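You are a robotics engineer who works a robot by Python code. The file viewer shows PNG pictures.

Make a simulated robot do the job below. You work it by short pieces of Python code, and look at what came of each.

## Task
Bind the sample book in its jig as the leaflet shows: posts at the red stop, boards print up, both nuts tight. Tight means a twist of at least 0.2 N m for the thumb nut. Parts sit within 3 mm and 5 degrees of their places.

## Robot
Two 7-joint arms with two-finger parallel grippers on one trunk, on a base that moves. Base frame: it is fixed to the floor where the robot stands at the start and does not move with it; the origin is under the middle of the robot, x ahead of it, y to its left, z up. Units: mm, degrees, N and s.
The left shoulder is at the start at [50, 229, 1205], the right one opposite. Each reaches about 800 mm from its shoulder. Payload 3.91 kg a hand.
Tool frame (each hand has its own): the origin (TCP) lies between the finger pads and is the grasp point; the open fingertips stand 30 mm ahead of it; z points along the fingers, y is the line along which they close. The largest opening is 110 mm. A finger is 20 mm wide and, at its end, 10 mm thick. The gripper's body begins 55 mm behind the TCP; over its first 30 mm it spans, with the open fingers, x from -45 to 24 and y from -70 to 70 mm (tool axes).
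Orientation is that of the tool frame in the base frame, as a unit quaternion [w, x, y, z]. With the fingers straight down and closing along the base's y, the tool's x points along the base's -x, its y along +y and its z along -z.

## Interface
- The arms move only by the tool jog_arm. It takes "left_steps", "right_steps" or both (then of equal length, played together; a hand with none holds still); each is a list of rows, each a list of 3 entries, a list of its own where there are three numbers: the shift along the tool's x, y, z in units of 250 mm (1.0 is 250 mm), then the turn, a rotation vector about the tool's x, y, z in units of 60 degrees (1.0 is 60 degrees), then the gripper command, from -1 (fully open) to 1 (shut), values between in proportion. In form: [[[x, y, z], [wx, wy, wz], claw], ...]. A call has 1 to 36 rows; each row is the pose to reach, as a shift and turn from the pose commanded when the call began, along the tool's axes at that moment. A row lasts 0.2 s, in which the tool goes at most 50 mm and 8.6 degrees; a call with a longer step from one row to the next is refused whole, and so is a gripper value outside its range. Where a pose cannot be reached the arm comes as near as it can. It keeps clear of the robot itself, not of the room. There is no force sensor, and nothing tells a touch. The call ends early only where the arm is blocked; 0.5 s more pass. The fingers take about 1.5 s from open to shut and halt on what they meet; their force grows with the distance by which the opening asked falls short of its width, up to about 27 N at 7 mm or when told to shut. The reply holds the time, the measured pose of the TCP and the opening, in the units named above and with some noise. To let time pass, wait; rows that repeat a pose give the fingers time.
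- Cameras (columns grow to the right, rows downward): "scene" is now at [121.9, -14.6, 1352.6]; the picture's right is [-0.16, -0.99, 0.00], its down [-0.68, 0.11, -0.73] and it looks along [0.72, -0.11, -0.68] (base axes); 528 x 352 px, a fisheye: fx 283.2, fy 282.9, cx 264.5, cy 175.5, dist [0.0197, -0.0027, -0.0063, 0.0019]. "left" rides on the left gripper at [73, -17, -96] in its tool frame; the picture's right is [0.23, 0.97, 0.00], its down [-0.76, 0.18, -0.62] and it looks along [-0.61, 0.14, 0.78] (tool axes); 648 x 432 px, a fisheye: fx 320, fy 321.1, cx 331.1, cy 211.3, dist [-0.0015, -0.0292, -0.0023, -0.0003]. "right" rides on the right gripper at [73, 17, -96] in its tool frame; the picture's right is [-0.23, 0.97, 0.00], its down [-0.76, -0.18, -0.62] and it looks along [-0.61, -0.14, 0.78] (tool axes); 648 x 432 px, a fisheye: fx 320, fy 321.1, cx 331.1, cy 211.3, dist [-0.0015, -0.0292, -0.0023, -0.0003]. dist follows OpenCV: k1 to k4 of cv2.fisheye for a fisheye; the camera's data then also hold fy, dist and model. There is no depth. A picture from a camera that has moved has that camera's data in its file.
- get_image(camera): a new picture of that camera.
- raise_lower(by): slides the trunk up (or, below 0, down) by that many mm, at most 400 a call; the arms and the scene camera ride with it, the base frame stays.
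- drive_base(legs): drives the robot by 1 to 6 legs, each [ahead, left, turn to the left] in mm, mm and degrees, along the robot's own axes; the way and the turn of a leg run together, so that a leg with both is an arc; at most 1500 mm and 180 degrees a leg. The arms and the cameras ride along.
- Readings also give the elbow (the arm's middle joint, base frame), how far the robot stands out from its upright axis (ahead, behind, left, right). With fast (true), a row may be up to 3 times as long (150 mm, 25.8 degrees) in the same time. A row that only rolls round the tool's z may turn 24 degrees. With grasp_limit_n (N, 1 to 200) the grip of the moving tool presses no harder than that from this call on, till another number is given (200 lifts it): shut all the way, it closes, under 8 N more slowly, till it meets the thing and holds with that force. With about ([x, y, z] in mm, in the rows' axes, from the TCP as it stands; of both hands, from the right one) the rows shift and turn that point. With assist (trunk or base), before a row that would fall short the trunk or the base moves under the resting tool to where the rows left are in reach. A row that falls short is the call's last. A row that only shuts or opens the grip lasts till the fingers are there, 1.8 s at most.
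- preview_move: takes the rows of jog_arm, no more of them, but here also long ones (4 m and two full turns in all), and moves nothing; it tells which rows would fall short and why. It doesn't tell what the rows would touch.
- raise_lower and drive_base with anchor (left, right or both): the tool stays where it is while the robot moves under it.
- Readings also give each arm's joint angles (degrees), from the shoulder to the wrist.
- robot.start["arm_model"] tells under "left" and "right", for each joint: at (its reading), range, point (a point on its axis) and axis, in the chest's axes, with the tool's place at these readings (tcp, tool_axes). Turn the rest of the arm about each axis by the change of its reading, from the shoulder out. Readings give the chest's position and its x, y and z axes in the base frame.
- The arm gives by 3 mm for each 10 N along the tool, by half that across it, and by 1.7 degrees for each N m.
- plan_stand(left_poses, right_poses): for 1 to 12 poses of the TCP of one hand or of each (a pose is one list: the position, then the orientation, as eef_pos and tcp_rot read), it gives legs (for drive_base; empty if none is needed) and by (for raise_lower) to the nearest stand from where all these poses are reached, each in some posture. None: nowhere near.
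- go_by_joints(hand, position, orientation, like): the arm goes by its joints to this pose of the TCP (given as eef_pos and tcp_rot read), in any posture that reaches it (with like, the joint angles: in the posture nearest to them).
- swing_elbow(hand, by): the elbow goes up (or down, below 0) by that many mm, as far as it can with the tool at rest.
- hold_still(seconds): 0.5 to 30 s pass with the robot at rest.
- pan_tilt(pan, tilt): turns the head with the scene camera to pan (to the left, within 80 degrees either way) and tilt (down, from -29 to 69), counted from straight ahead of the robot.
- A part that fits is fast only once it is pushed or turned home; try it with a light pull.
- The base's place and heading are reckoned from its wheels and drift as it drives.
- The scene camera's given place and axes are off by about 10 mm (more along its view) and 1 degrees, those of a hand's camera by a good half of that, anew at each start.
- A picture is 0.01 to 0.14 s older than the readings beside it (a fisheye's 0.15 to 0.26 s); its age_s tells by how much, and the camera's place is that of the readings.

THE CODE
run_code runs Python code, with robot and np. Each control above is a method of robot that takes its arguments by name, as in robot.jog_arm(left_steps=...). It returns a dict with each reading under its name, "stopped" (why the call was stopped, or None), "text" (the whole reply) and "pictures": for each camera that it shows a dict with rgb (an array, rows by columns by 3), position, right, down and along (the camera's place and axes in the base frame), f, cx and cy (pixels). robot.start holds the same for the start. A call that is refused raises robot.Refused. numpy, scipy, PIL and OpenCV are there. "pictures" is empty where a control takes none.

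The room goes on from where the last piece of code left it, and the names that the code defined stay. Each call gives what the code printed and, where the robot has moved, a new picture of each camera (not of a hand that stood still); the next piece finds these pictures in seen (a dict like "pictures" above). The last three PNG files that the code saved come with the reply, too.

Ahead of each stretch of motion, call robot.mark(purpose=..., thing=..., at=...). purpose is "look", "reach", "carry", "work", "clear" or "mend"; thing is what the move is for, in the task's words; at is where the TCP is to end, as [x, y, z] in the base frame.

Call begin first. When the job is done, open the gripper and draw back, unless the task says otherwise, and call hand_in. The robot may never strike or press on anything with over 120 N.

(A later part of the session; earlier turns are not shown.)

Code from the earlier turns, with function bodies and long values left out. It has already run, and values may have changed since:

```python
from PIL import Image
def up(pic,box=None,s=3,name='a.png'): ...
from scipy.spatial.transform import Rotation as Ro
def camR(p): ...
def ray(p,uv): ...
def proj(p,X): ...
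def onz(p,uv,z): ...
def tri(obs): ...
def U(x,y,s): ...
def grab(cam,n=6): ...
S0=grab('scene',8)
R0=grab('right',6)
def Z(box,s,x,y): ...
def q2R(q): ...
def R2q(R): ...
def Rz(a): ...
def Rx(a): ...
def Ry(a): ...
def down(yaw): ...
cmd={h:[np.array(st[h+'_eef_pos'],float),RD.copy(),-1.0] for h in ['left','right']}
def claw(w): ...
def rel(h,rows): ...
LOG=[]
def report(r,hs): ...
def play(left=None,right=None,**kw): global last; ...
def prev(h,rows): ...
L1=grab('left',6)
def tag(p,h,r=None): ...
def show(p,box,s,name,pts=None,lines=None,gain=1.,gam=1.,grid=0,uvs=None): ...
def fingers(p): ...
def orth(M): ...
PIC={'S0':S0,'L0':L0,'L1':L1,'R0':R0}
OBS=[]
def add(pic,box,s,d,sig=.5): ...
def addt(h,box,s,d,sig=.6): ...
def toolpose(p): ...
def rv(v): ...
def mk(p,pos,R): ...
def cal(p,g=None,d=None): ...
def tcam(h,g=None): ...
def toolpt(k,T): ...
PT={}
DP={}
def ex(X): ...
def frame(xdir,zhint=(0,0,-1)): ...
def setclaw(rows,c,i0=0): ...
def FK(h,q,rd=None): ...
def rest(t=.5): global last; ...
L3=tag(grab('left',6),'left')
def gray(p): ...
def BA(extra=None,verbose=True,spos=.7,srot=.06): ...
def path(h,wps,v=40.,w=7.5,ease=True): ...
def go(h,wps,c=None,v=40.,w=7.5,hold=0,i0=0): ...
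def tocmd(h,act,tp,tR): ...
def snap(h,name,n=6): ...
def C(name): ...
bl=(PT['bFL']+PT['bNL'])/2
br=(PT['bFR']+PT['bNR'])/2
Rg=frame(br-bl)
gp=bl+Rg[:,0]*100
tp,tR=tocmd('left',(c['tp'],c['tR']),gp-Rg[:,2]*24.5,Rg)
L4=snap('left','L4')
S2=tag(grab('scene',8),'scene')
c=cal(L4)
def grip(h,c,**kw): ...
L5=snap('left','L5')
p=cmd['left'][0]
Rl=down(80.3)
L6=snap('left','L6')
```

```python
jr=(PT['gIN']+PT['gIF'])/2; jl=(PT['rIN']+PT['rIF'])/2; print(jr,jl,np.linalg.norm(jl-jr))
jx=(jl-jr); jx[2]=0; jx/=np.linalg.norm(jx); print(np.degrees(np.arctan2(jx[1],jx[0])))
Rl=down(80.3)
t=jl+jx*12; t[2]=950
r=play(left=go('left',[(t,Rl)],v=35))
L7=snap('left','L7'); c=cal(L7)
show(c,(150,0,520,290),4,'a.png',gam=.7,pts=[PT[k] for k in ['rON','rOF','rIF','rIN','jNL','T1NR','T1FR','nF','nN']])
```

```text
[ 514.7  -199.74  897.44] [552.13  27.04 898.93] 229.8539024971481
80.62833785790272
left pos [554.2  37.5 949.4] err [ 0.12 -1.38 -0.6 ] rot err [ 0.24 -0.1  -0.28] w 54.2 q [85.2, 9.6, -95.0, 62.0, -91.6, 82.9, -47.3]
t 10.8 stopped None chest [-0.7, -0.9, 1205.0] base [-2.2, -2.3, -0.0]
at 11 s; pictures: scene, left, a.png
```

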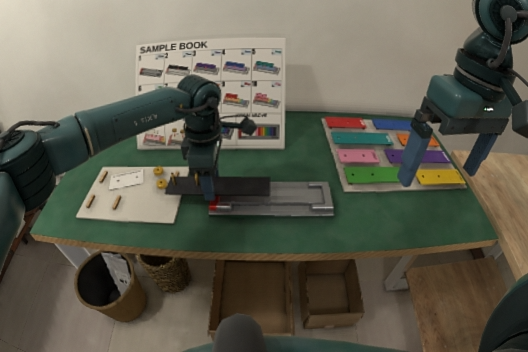

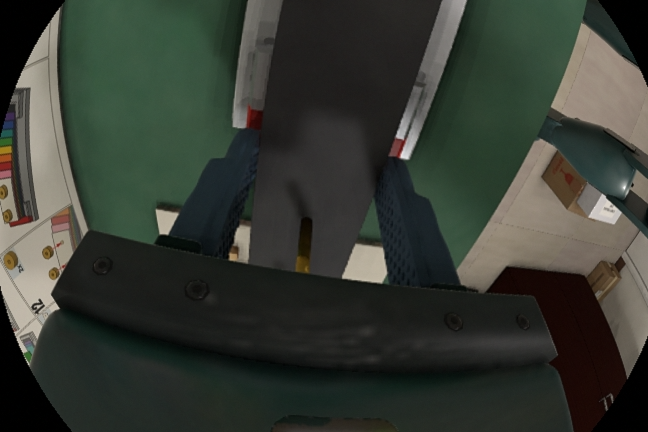

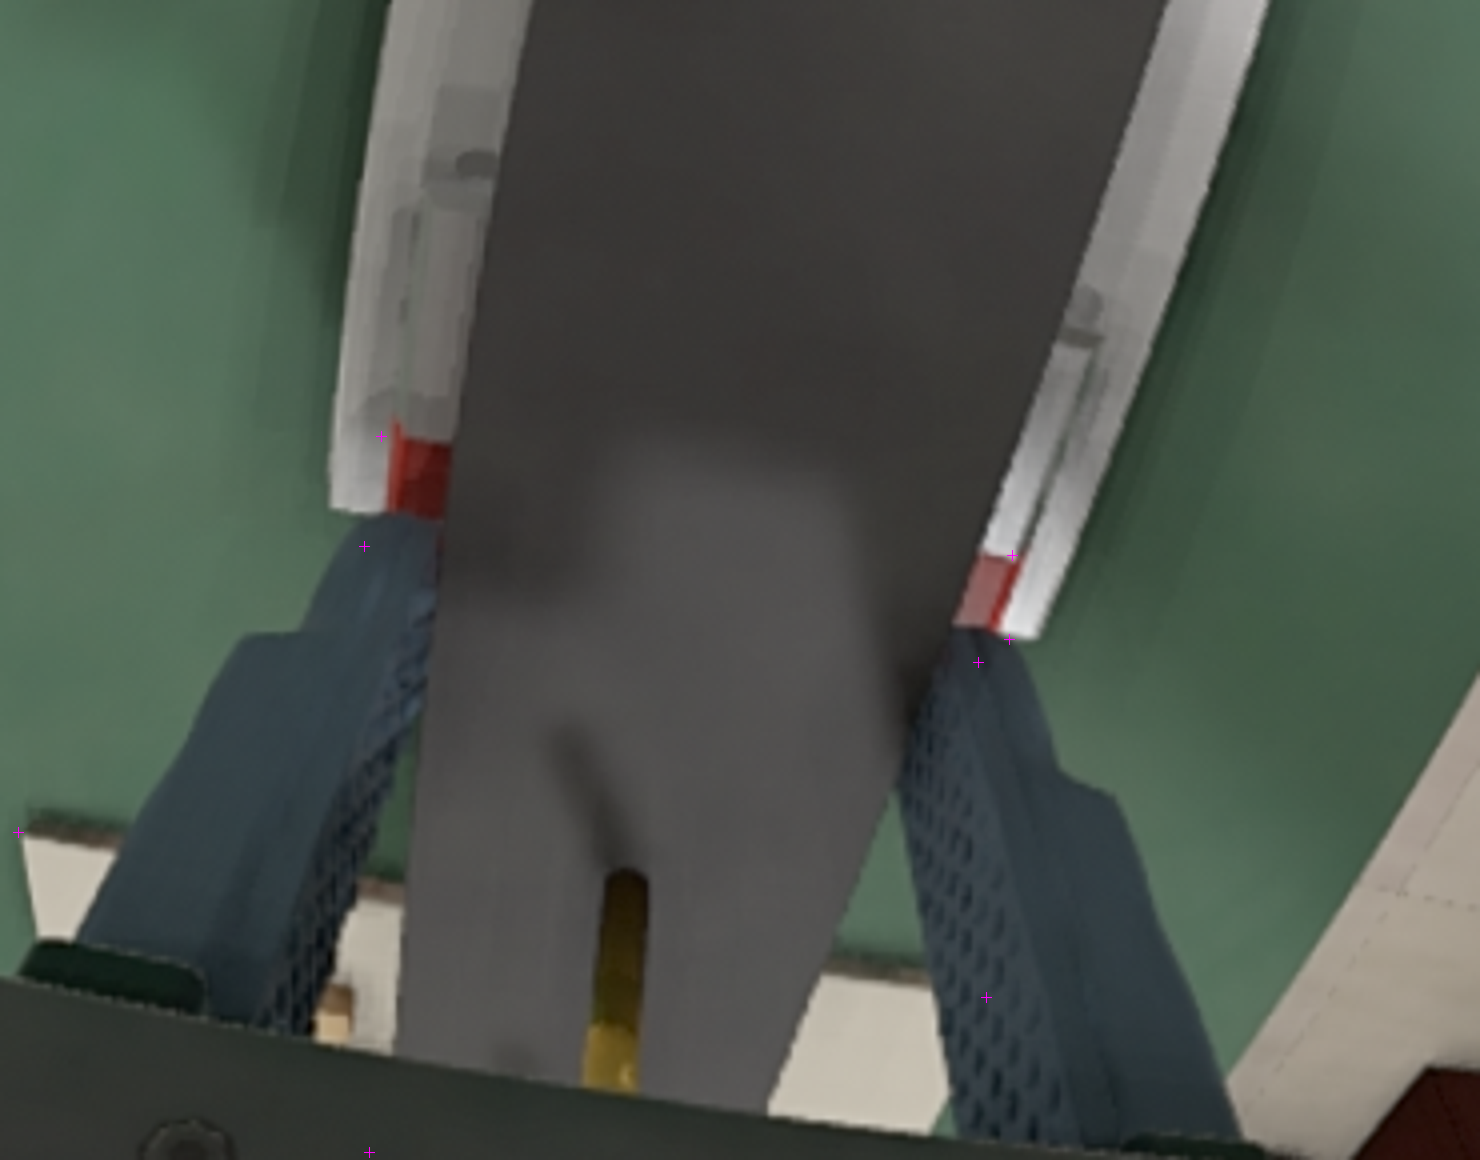

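```python
R2=snap('right','R2',8); S3=snap('scene','S3',8)
def side(ims,name):
    W=sum(i.width for i in ims)+10*(len(ims)-1); H=max(i.height for i in ims); o=Image.new('RGB',(W,H)); x=0
    for i in ims: o.paste(i,(x,0)); x+=i.width+10
    o.save(name)
side([show(L7,(222,20,292,140),9,None,gam=.8),show(L7,(380,55,450,175),9,None,gam=.8)],'a.png')
show(R2,(385,140,648,245),6,'b.png',gam=.8)
show(S3,(155,160,345,230),8,'c.png',gam=.8)
```

```text
at 11 s; pictures: a.png, b.png, c.png
```

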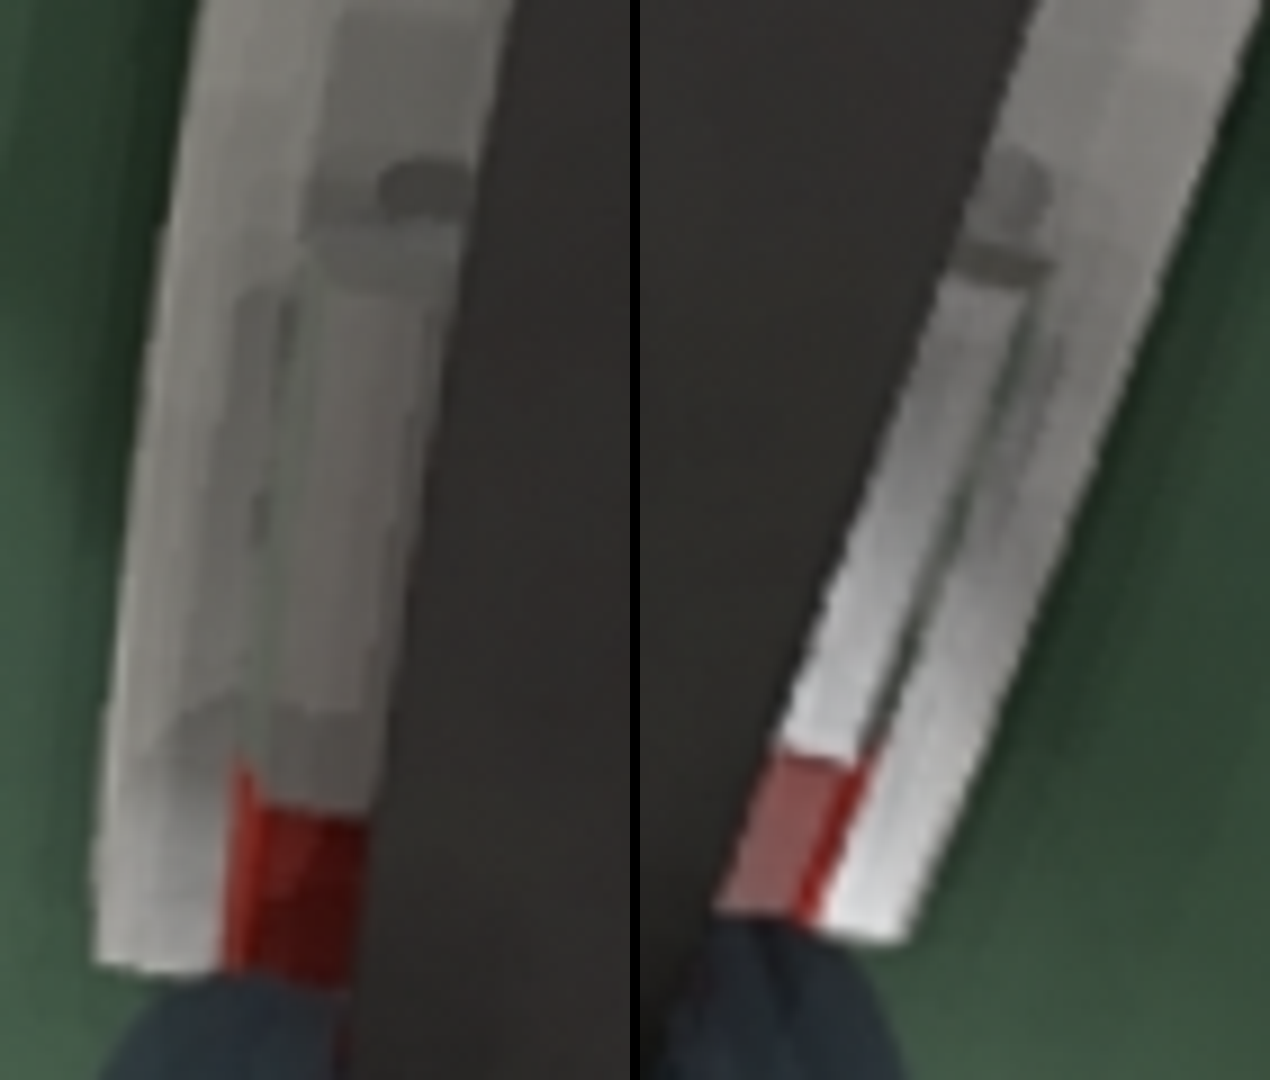

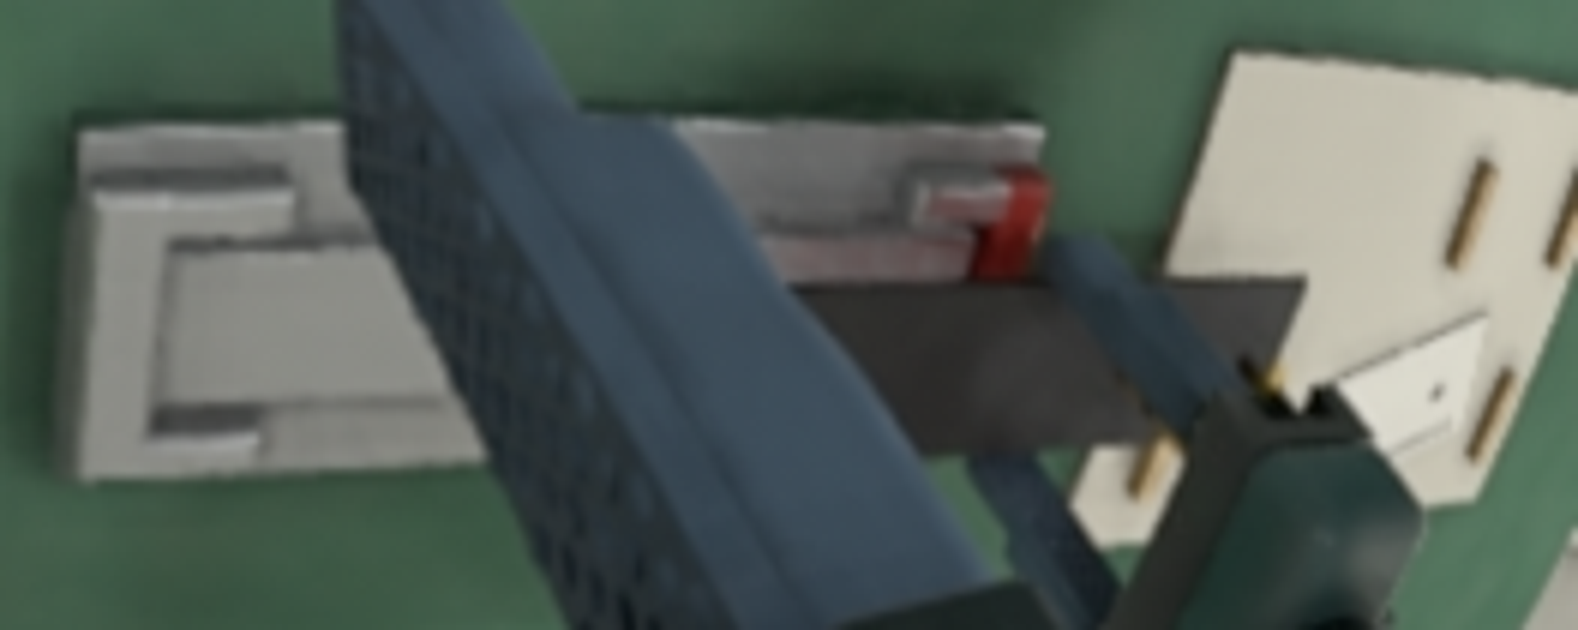

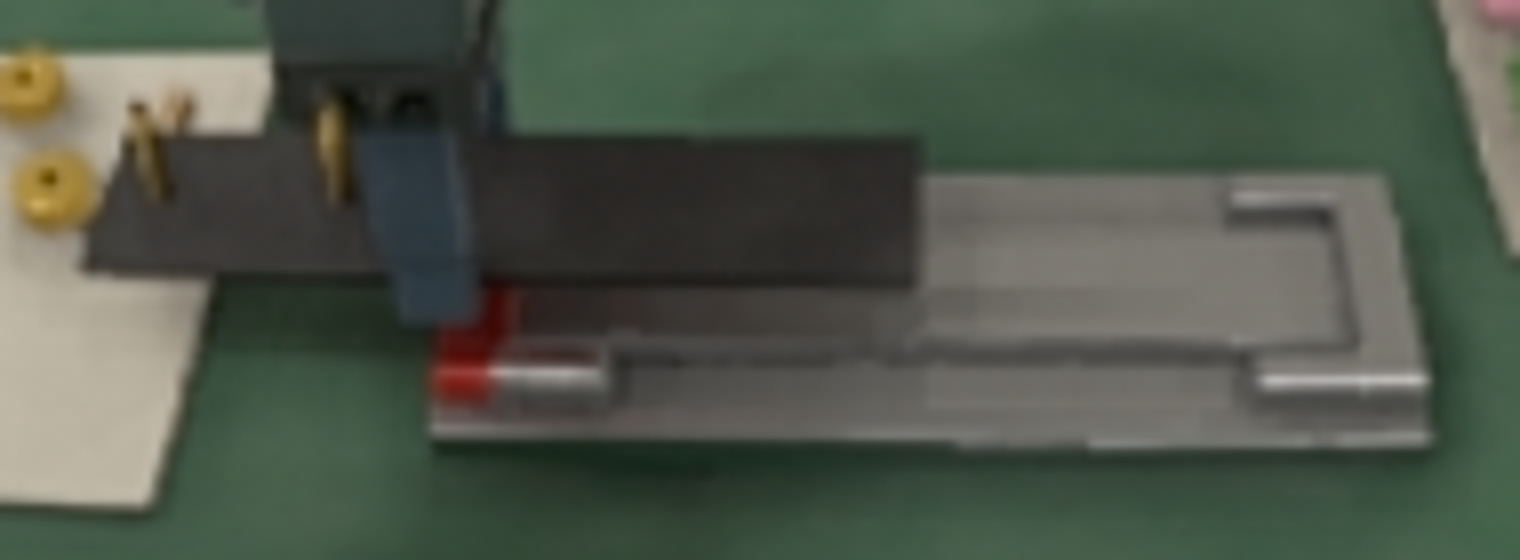

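```python
from scipy.ndimage import map_coordinates, gaussian_filter, gaussian_filter1d
def trace(c,A,B,n=20,rng=5,wv=None,sign=0,t0=0.,t1=1.,thr=2.,wid=2):
    """edge points near the picture of segment AB. wv: colour weights (None: colour gradient size)"""
    A=np.array(A,float);B=np.array(B,float); out=[]; im=c['rgbf']
    for t in np.linspace(t0,t1,n):
        X=A+(B-A)*t; uv=proj(c,X); tg=proj(c,X+(B-A)/np.linalg.norm(B-A)*.5)-uv; tg/=np.linalg.norm(tg); nr=np.array([-tg[1],tg[0]])
        s=np.arange(-rng-2,rng+2.01,.25); g=uv+s[:,None,None]*nr+np.arange(-wid,wid+.1,1)[None,:,None]*tg
        if g[...,0].min()<0 or g[...,1].min()<0 or g[...,0].max()>im.shape[1]-1 or g[...,1].max()>im.shape[0]-1: continue
        pr=np.stack([map_coordinates(im[...,k],[g[...,1],g[...,0]],order=1).mean(1) for k in range(3)],1)
        d=gaussian_filter1d(pr,2.5,axis=0,order=1)*4
        m=np.linalg.norm(d,axis=1) if wv is None else (d@np.array(wv,float))
        if wv is not None: m=m*sign if sign else np.abs(m)
        m2=m.copy(); m2[:8]=-1e9; m2[-8:]=-1e9; i=int(np.argmax(m2))
        if m[i]<thr or m[i]<m[i-1] or m[i]<m[i+1]: continue
        o=.5*(m[i-1]-m[i+1])/(m[i-1]-2*m[i]+m[i+1]); out.append(uv+(s[i]+o*.25)*nr)
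    return np.array(out)
def tpic(p): q=tcam(p['h']); q['rgbf']=p['rgbf']; q['rgb']=p['rgb']; return q
t7=tpic(L7)
eF=np.vstack([trace(t7,(70,-27.5,25),(15,-27.5,25),12,5),trace(t7,(-25,-27.5,25),(-50,-27.5,25),5,4)])
eN=np.vstack([trace(t7,(70,27.5,25),(15,27.5,25),12,5),trace(t7,(-25,27.5,25),(-50,27.5,25),5,4)])
for zz in (24,25,26): print(zz,onz(t7,eF,zz)[:,1].round(1),'\n  ',onz(t7,eN,zz)[:,1].round(1))
print(onz(t7,eF,25)[:,0].round(0))
pb=onz(t7,Z((150,0),4,627,868),25)[0]; print('post2 front of base',pb)
c=cal(L7)
jy=np.array([jx[1],-jx[0],0])
bF=trace(c,jl+jy*53.5+jx*10+[0,0,-13],jl+jy*53.5-jx*55+[0,0,-13],14,7,wv=(1,0,0))
bN=trace(c,jl-jy*56+jx*10+[0,0,-13],jl-jy*56-jx*55+[0,0,-13],14,7,wv=(1,0,0))
J=lambda X:np.stack([(X-jl)@jx,(X-jl)@jy],-1)
for zz in (884,886,888): print(zz,J(onz(c,bF,zz))[:,1].round(1),'\n  ',J(onz(c,bN,zz))[:,1].round(1))
for n,uv,zz in [('jFL',Z((222,20),9,95,963),886),('jNL',Z((380,55),9,907-640,946),886),('red in far',Z((222,20),9,310,808),898),('red in near',Z((380,55),9,815-640,755),898),('red far top',Z((222,20),9,260,803),898),('red near top',Z((380,55),9,850-640,762),898),('red far bot',Z((222,20),9,238,757),886),('red near bot',Z((380,55),9,875-640,752),886)]:
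    print(n,J(onz(c,uv,zz))[0])
show(c,(200,0,490,290),4,'a.png',gam=.7,uvs=np.vstack([eF,eN,bF,bN]))
```

```text
24 [-27.4 -27.4 -27.3 -27.4 -27.4 -27.4 -27.4 -27.4 -27.4 -27.4 -27.  -27.1 -27.  -27.6 -27.4] 
   [27.6 27.6 27.5 27.5 27.5 27.4 27.4 27.4 27.3 27.3 27.3 27.3 27.4 27.2 26.9 27.1 27. ]
25 [-27.5 -27.5 -27.4 -27.5 -27.5 -27.5 -27.5 -27.5 -27.6 -27.5 -27.1 -27.3 -27.1 -27.7 -27.5] 
   [27.9 27.9 27.8 27.8 27.9 27.8 27.8 27.7 27.6 27.6 27.6 27.7 27.7 27.5 27.2 27.4 27.3]
26 [-27.7 -27.6 -27.6 -27.6 -27.6 -27.6 -27.6 -27.7 -27.7 -27.6 -27.2 -27.4 -27.2 -27.9 -27.7] 
   [28.2 28.2 28.1 28.1 28.2 28.1 28.1 28.1 27.9 27.9 28.  28.  28.  27.8 27.6 27.7 27.6]
[ 60.  55.  50.  45.  40.  35.  30.  25.  20.  15. -25. -31. -37. -44. -50.]
post2 front of base [-28.72  -0.55  25.  ]
884 [50.1] 
   [-53.3 -53.5 -53.5 -53.6 -53.7 -53.7 -53.7 -53.8 -53.8 -53.8 -53.9 -53.8 -53.9 -54. ]
886 [49.6] 
   [-52.5 -52.7 -52.7 -52.8 -52.9 -52.9 -52.9 -53.  -52.9 -53.  -53.1 -53.  -53.1 -53.2]
888 [49.1] 
   [-51.6 -51.8 -51.9 -52.  -52.1 -52.1 -52.1 -52.2 -52.1 -52.2 -52.3 -52.2 -52.3 -52.3]
jFL [17.24 49.  ]
jNL [ 17.08 -52.84]
red in far [ 0.08 34.75]
red in near [  0.64 -38.44]
red far top [ 0.23 37.56]
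red near top [  0.55 -40.57]
red far bot [ 2.47 41.33]
red near bot [  4.48 -46.15]
at 11 s; pictures: a.png
```

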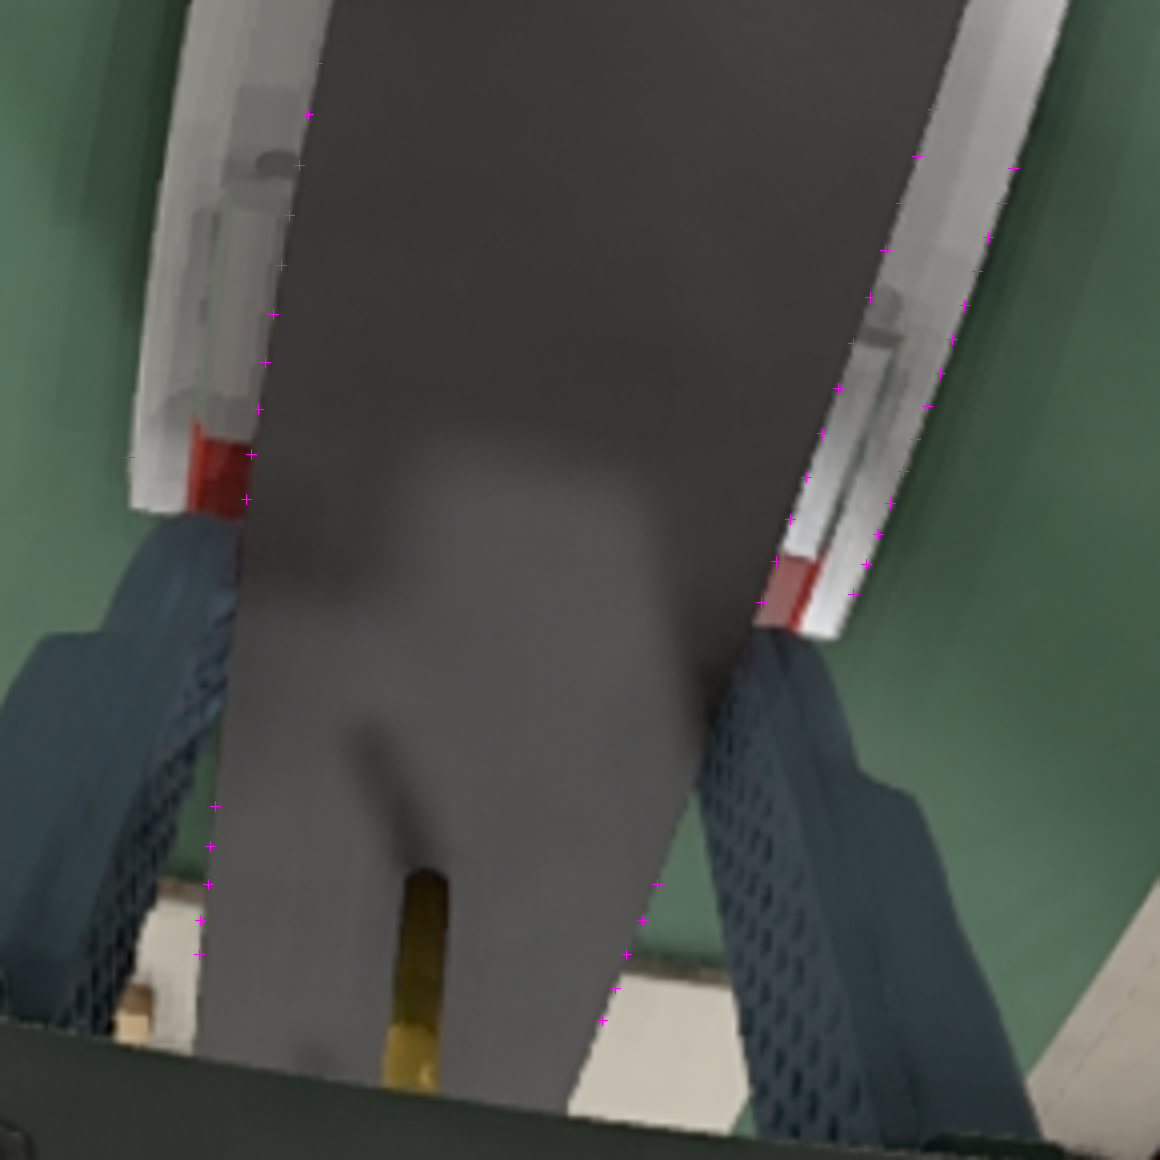

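```python
def onplane(p,uv,P0,n):
    d=ray(p,uv); t=((np.array(P0)-p['position'])@n)/(d@n); return p['position']+d*t[:,None]
c3=C('L3')
eL=trace(c3,PT['bFL'],PT['bNL'],14,4,t0=.08,t1=.92)
e3F=trace(c3,PT['bFL'],PT['bFR'],16,4,t0=.03,t1=.8,sign=0); e3N=trace(c3,PT['bNL'],PT['bNR'],16,4,t0=.03,t1=.8)
B=lambda X:(X-gp)@Rg
print(B(onplane(c3,eL,gp,Rg[:,2]))[:,:2].T.round(1))
print(B(onplane(c3,e3F,gp,Rg[:,2]))[:,:2].T.round(1)); print(B(onplane(c3,e3N,gp,Rg[:,2]))[:,:2].T.round(1))
for n,xy in dict(p2f=(809,590),p1f=(759,826)).items(): print(n,B(onplane(c3,Z((90,0),3.6,*xy),gp,Rg[:,2])))
bF=trace(c,jl+jy*49.5+jx*14+[0,0,-13],jl+jy*49.5-jx*50+[0,0,-13],14,4,wv=(1,0,0))
print(J(onz(c,bF,886)).T.round(1)); print(J(onz(c,bN,886)).T.round(1))
side([show(L3,(285,150,345,280),8,None,gam=.6),show(L7,(280,200,340,280),8,None,gam=.6)],'a.png')
```

```text
[[-101.2 -101.1 -101.1 -101.3 -101.1 -101.2 -101.  -100.9 -101.3 -101.1 -101.4 -101.  -101.3]
 [ -23.2  -19.6  -16.1  -12.5   -8.9   -5.3   -1.8    5.4    9.    12.6   16.3   19.8   23.5]]
[[-93.5 -82.  -70.6 -35.7 -12.4  22.6  34.2  45.9  57.6]
 [-27.7 -27.9 -30.2 -29.7 -27.8 -28.  -27.9 -27.8 -27.9]]
[[-92.9 -81.4 -69.8 -58.2 -46.7 -35.1 -23.6 -12.1  -0.5  11.   22.5  34.   45.5  57.   68.5]
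 [ 27.5  27.6  27.6  27.5  27.5  27.7  27.6  27.6  27.6  27.7  27.6  27.8  27.6  27.7  27.7]]
p2f [[-28.48  -0.45   0.  ]]
p1f [[-80.87  -0.22   0.  ]]
[[ 13.9   9.1   4.1  -0.8  -5.7 -10.6 -15.6 -20.5 -25.4 -30.3 -35.2 -40.1 -45.1 -50. ]
 [ 49.1  49.5  49.5  49.4  49.5  49.5  49.4  49.4  49.3  49.2  49.2  49.2  49.2  49.2]]
[[  9.5   4.5  -0.4  -5.3 -10.3 -15.2 -20.2 -25.2 -30.1 -35.1 -40.  -45.  -49.9 -54.9]
 [-52.5 -52.7 -52.7 -52.8 -52.9 -52.9 -52.9 -53.  -52.9 -53.  -53.1 -53.  -53.1 -53.2]]
at 11 s; pictures: a.png
```

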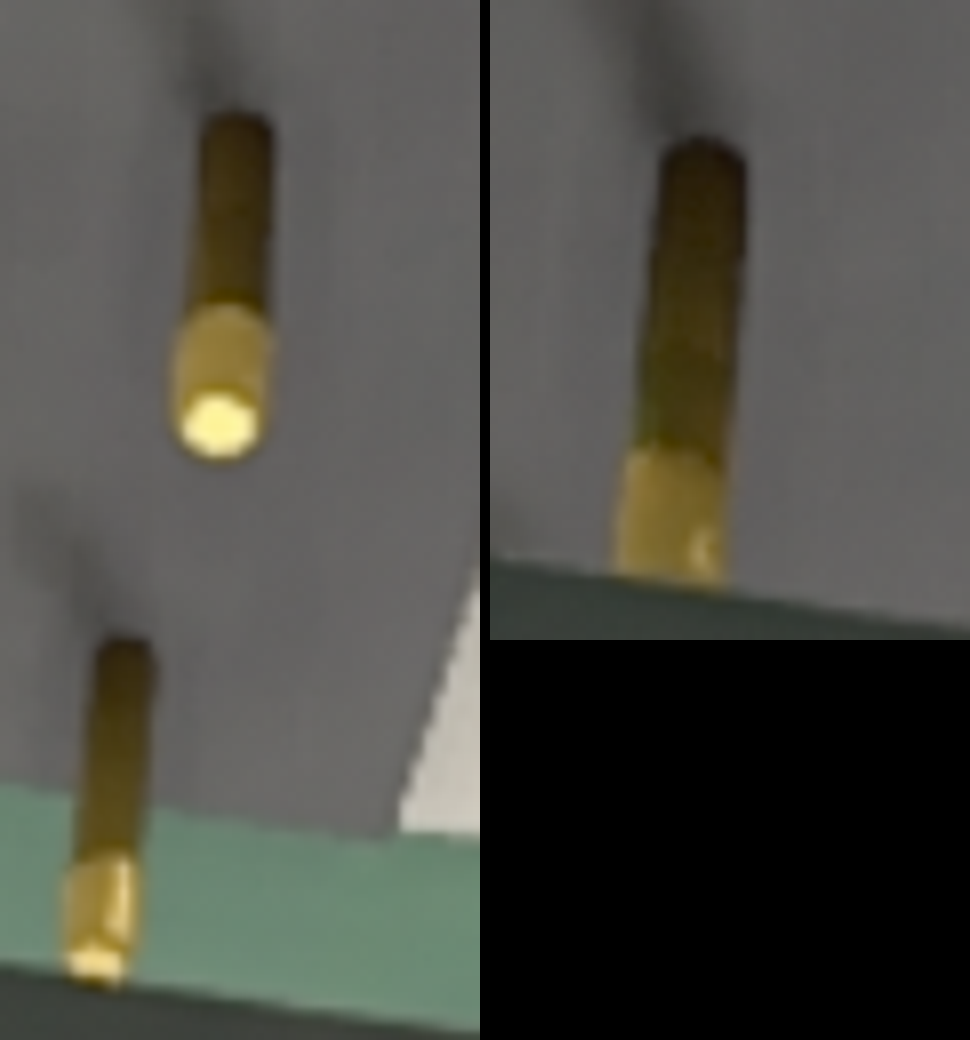

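```python
t=jl+jx*(0.35-101.4-1.0)+jy*(-2.3); t[2]=930
tp,tR=tocmd('left',(c['tp'],c['tR']),t,down(80.35))
print(tp)
robot.mark(purpose='carry',thing='back board with the posts',at=[tp[0],tp[1],919])
mid=tp+jx*25; mid[2]=945
r=play(left=go('left',[(mid,tR,35),(tp,tR,20)]))
L8=snap('left','L8'); c=cal(L8); R3=snap('right','R3',8); S4=snap('scene','S4',10)
show(c,(150,0,520,290),4,'a.png',gam=.7,pts=[PT[k] for k in ['rON','rOF','rIF','rIN','jNL','T1NR','T1FR']])
show(R3,(385,140,585,245),7.5,'b.png',gam=.8)
show(S4,(195,160,345,230),10,'c.png',gam=.8)
```

```text
[533.13 -71.89 930.6 ]
left pos [533.2 -73.2 930.3] err [ 0.07 -1.31 -0.3 ] rot err [-0.1  -0.11  0.13] w 54.2 q [82.6, -8.4, -95.4, 47.3, -92.5, 81.5, -43.0]
t 12.3 stopped None chest [-0.6, -1.2, 1205.0] base [-2.2, -2.3, -0.0]
at 12 s; pictures: scene, left, a.png, b.png, c.png
```

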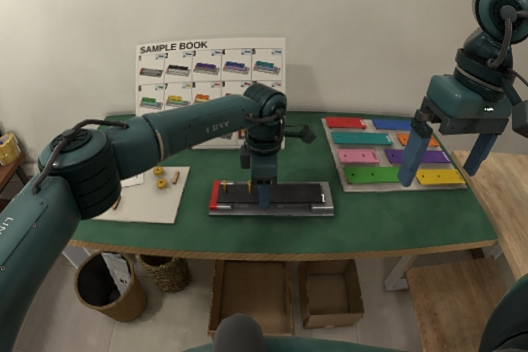

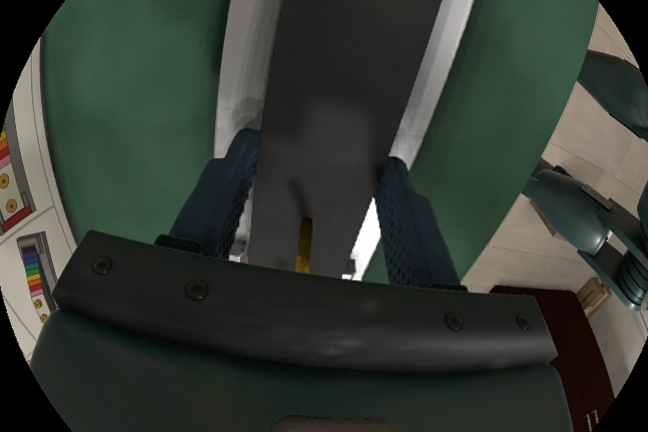

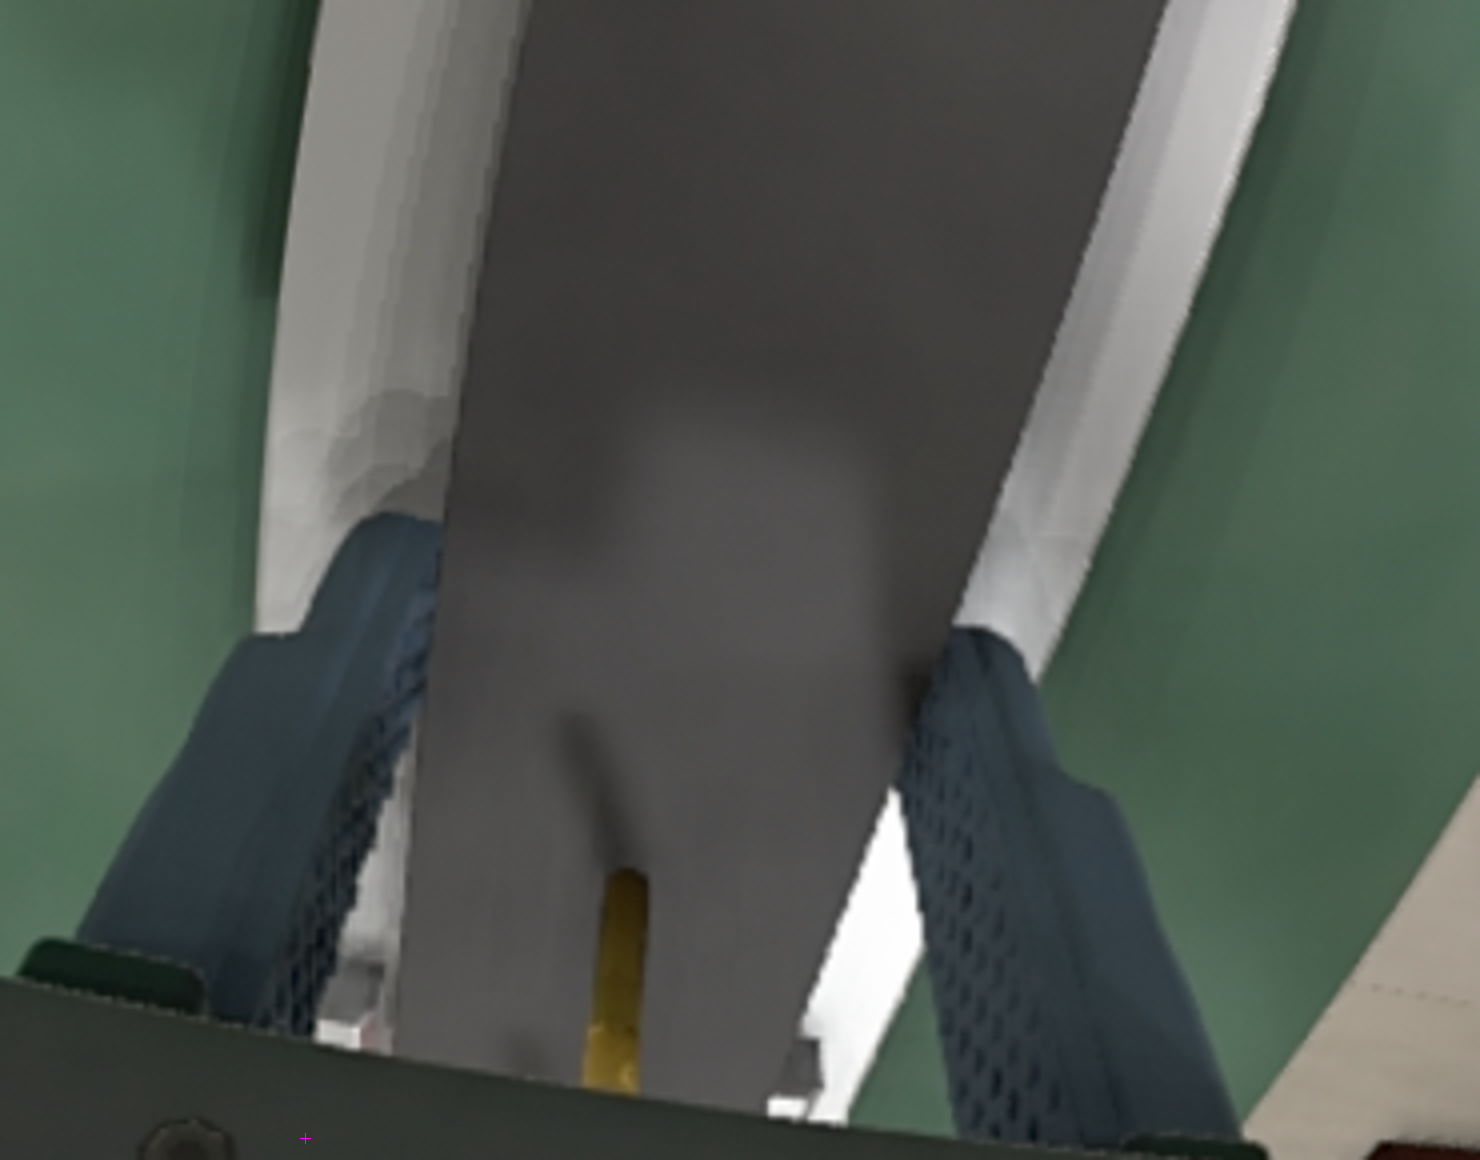

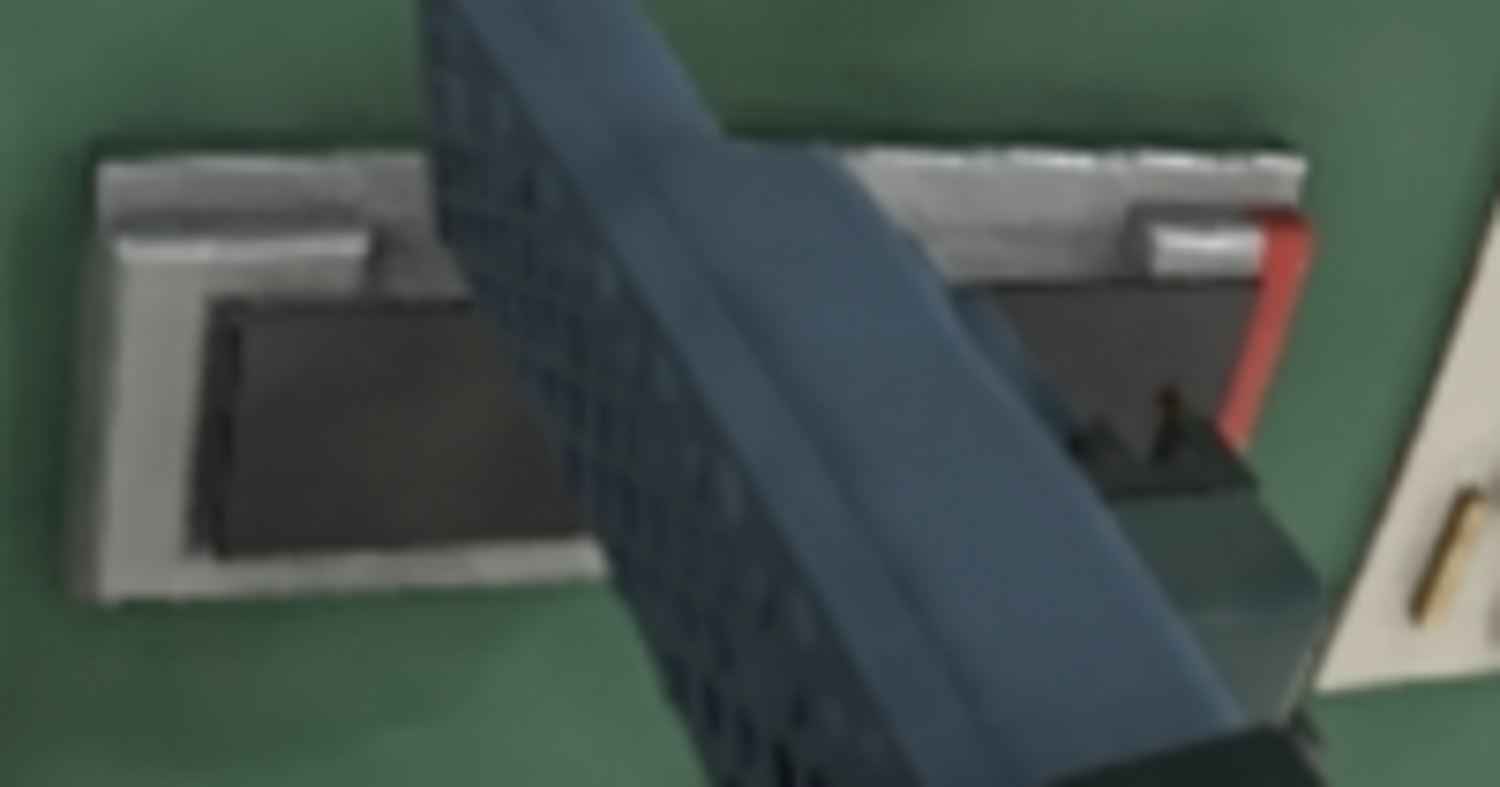

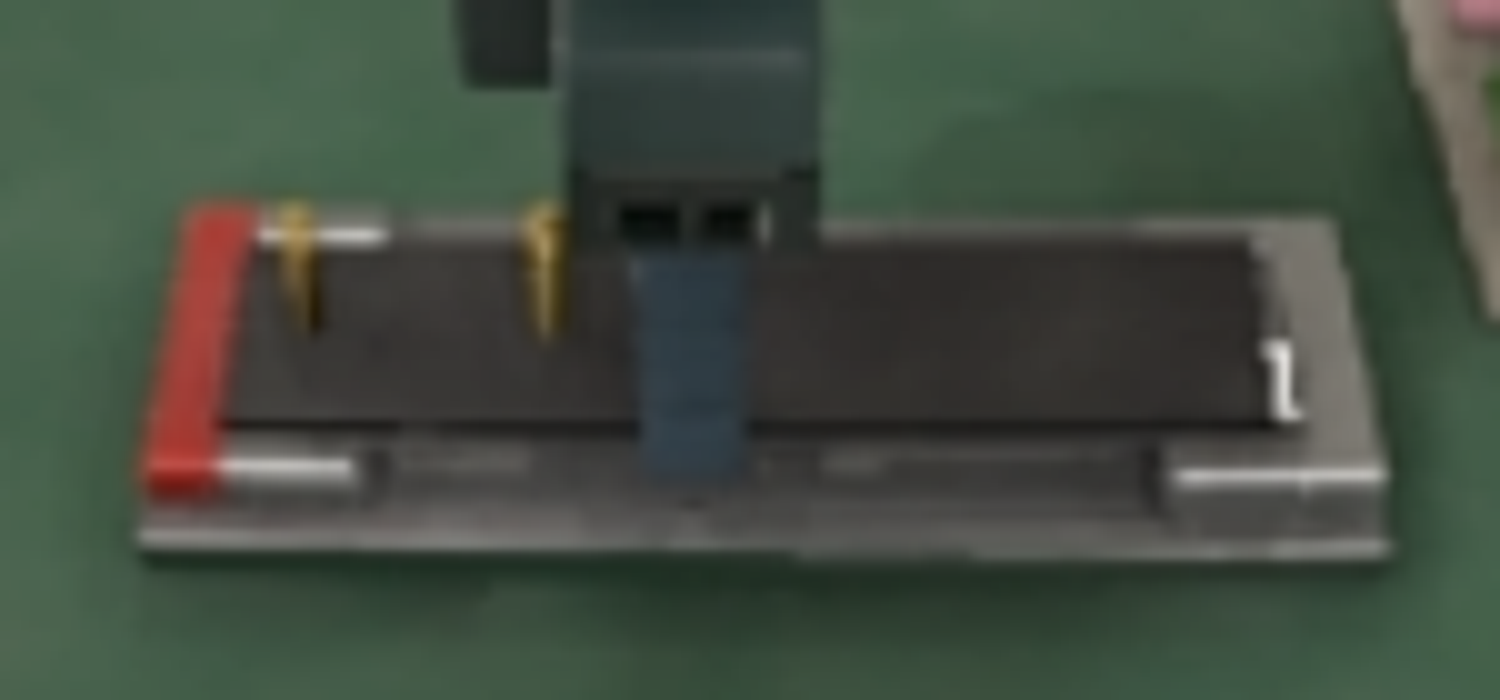

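```python
c=cal(L8)
bF=trace(c,jl+jy*49-jx*100+[0,0,-13],jl+jy*49-jx*170+[0,0,-13],14,4,wv=(1,0,0))
bN=trace(c,jl-jy*53.5-jx*105+[0,0,-13],jl-jy*53.5-jx*170+[0,0,-13],14,4,wv=(1,0,0))
bN2=trace(c,jl-jy*53.5-jx*25+[0,0,-13],jl-jy*53.5-jx*50+[0,0,-13],5,4,wv=(1,0,0))
for e in (bF,bN,bN2): print(J(onz(c,e,886)).T.round(1))
T=lambda v:c['tp']+c['tR']@np.array(v,float)
corn=np.array([T(v) for v in [(-101.4,-27.5,24.6),(126.6,-27.5,24.6),(126.6,27.5,24.6),(-101.4,27.5,24.6)]])
print('board corners in J',J(corn),corn[:,2])
W=lambda a,b,z:np.array([*(jl+jx*a+jy*b)[:2],z])
for nm,pp,p0 in [('scene',S4,S0),('right',R3,R0)]:
    cc=cal(pp); c0=cal(p0)
    for lab,cam,a,z,wv in [('board L',cc,-1,905.5,(1,0,0)),('board R',cc,-227,905.5,(1,1,1)),('wall L',c0,0,898,(1,-1,0)),('wall R',c0,-230,898,(1,1,1)),('wall R now',cc,-231,898,(1,1,1)),('outer L',c0,16,898,(1,-1,0)),('outer R',c0,-247,898,(1,0,0))]:
        e=trace(cam,W(a,-24,z),W(a,20,z),8,1.6,wv=wv,wid=1)
        if len(e): print(nm,lab,J(onz(cam,e,z))[:,0].round(1))
show(cal(S4),(195,160,345,230),10,'c.png',gam=.8,lines=[list(corn)+[corn[0]]])
show(cal(R3),(385,140,585,245),7.5,'b.png',gam=.8,lines=[list(corn)+[corn[0]]])
```

```text
[[ -99.8 -105.2 -110.7 -116.1 -121.5 -126.9 -132.3 -137.7 -143.1 -148.5 -154.  -159.4]
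 [  51.    50.9   50.9   50.9   50.8   50.7   50.8   50.7   50.7   50.6   50.5   50.6]]
[[-110.3 -124.8 -134.9 -139.9 -150.  -160. ]
 [ -51.7  -55.4  -55.6  -55.3  -55.2  -55.1]]
[[-43.7]
 [-53.9]]
board corners in J [[  -0.66   25.13]
 [-228.65   25.43]
 [-228.73  -29.57]
 [  -0.73  -29.87]] [905.39 906.38 906.12 905.13]
scene board L [0.2 0.3 0.6 0.5 0.5 0.7 0.4 0.3]
scene board R [-223.9 -224.7 -224.8 -224.  -225.5 -227.2 -227.9 -225.7]
scene wall L [-0.5 -0.8 -1.1 -1.4 -1.5 -1.5 -1.5 -1.4]
scene wall R [-231.  -231.7 -231.5 -231.5 -231.4 -231.5 -231.8 -231.4]
scene wall R now [-230.4 -227.2 -229.  -230.4]
scene outer L [16.5 16.4 16.3 16.3 16.2 16.3 16.4 16.1]
scene outer R [-247.3 -247.8 -247.4 -247.2 -247.  -247.4 -248.1 -248.3]
right board L [-1.1 -0.7 -0.7 -0.6 -0.7  1.5]
right board R [-225.3 -224.7 -225.5 -225.3 -224.7 -225.4 -225.1 -227.3]
right wall L [-0.6 -1.9 -2.1 -2.2 -2.1 -1.9 -1.9 -2.6]
right wall R [-231.1 -231.5 -231.8 -231.8 -231.7 -232.1 -232.  -231. ]
right wall R now [-230.8 -230.9 -230.7 -230.9 -231.  -231.2 -231.1 -231.1]
right outer L [16.1 16.2 16.1 15.8 15.9 16.1 15.7 15.6]
right outer R [-246.3 -246.1 -246.2 -246.8 -246.8 -246.4 -246.3 -246.5]
at 12 s; pictures: c.png, b.png
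```

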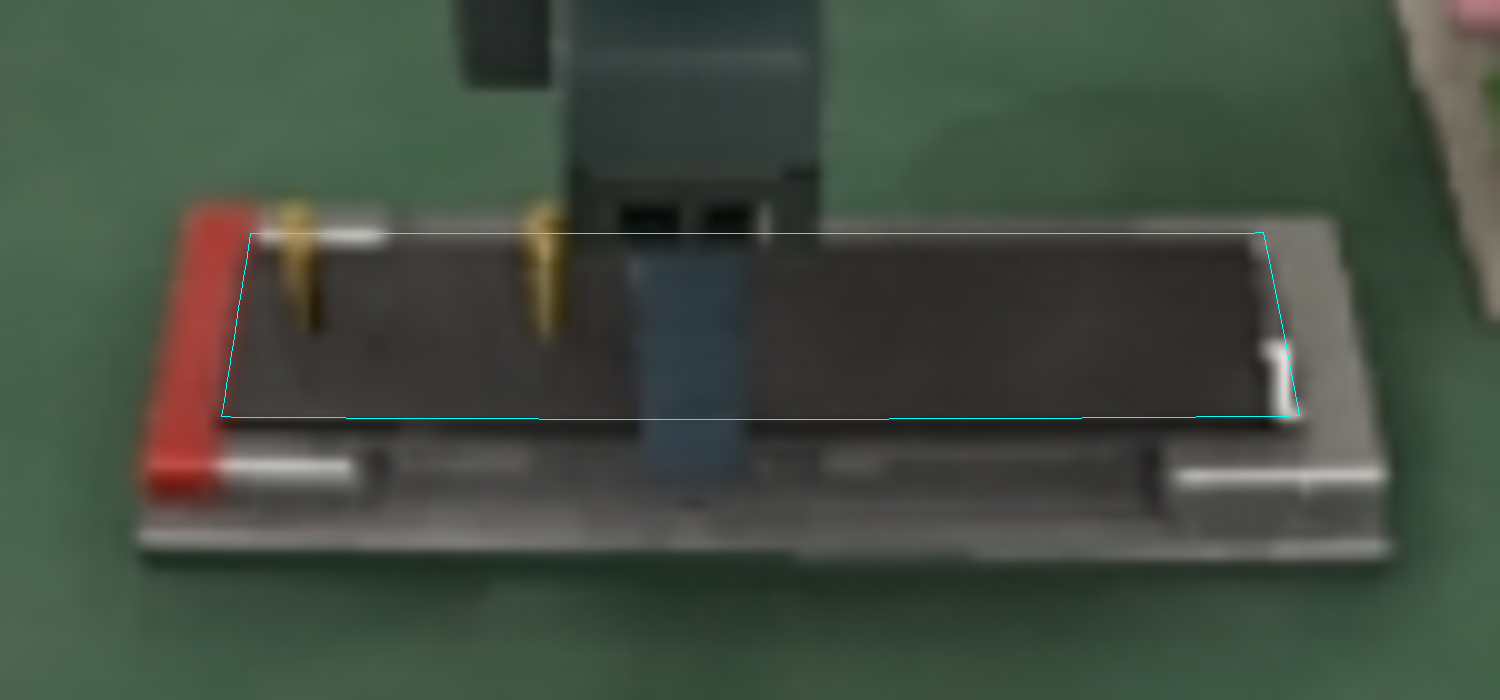

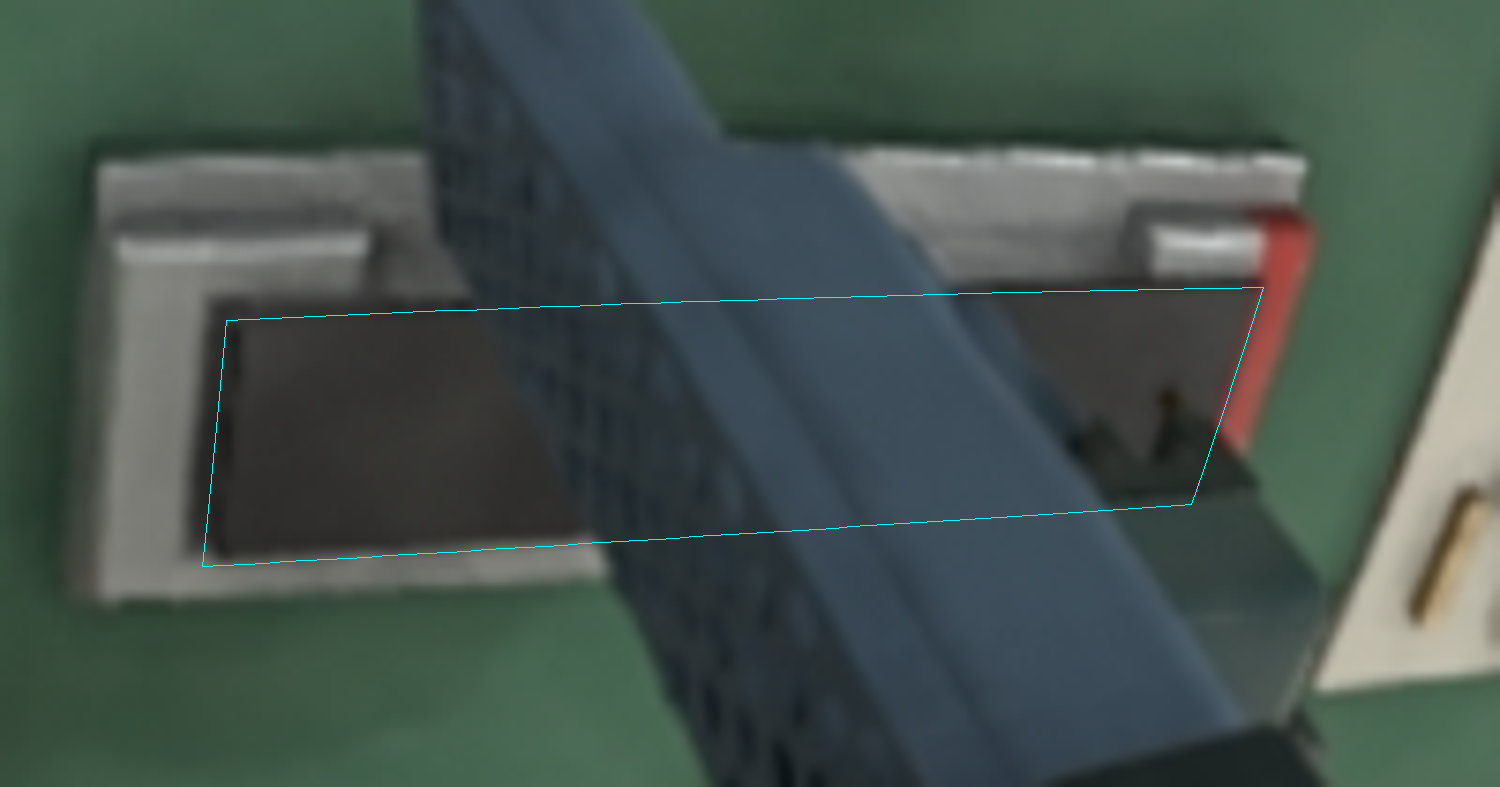

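```python
bN=trace(c,W(-105,-51,886),W(-170,-51,886),14,6,wv=(1,0,0))
bN2=trace(c,W(-22,-51,886),W(-48,-51,886),5,4,wv=(1,0,0))
for e in (bF,bN,bN2): print(J(onz(c,e,886)).T.round(1))
print(c['position'],cal(L7)['position'])
show(c,(150,0,520,290),4,'a.png',gam=.7,uvs=np.vstack([bF,bN,bN2]))
side([show(L8,(222,225,262,270),14,None,gam=.8),show(L8,(335,240,375,285),14,None,gam=.8)],'b.png')
```

```text
[[ -99.8 -105.2 -110.7 -116.1 -121.5 -126.9 -132.3 -137.7 -143.1 -148.5 -154.  -159.4]
 [  51.    50.9   50.9   50.9   50.8   50.7   50.8   50.7   50.7   50.6   50.5   50.6]]
[[-105.2 -110.2 -115.1 -120.1 -125.1 -130.1 -135.1 -140.  -145.  -150.  -155.  -160.  -165.  -170. ]
 [ -49.7  -49.7  -49.9  -49.8  -50.   -50.   -49.9  -50.   -50.1  -50.2  -50.1  -50.1  -50.1  -50.2]]
[[-22.9 -29.3 -35.7 -42.1 -48.6]
 [-48.8 -48.9 -49.  -49.2 -49. ]]
[ 532.84 -144.06 1025.99] [ 553.62  -34.23 1044.44]
at 12 s; pictures: a.png, b.png
```

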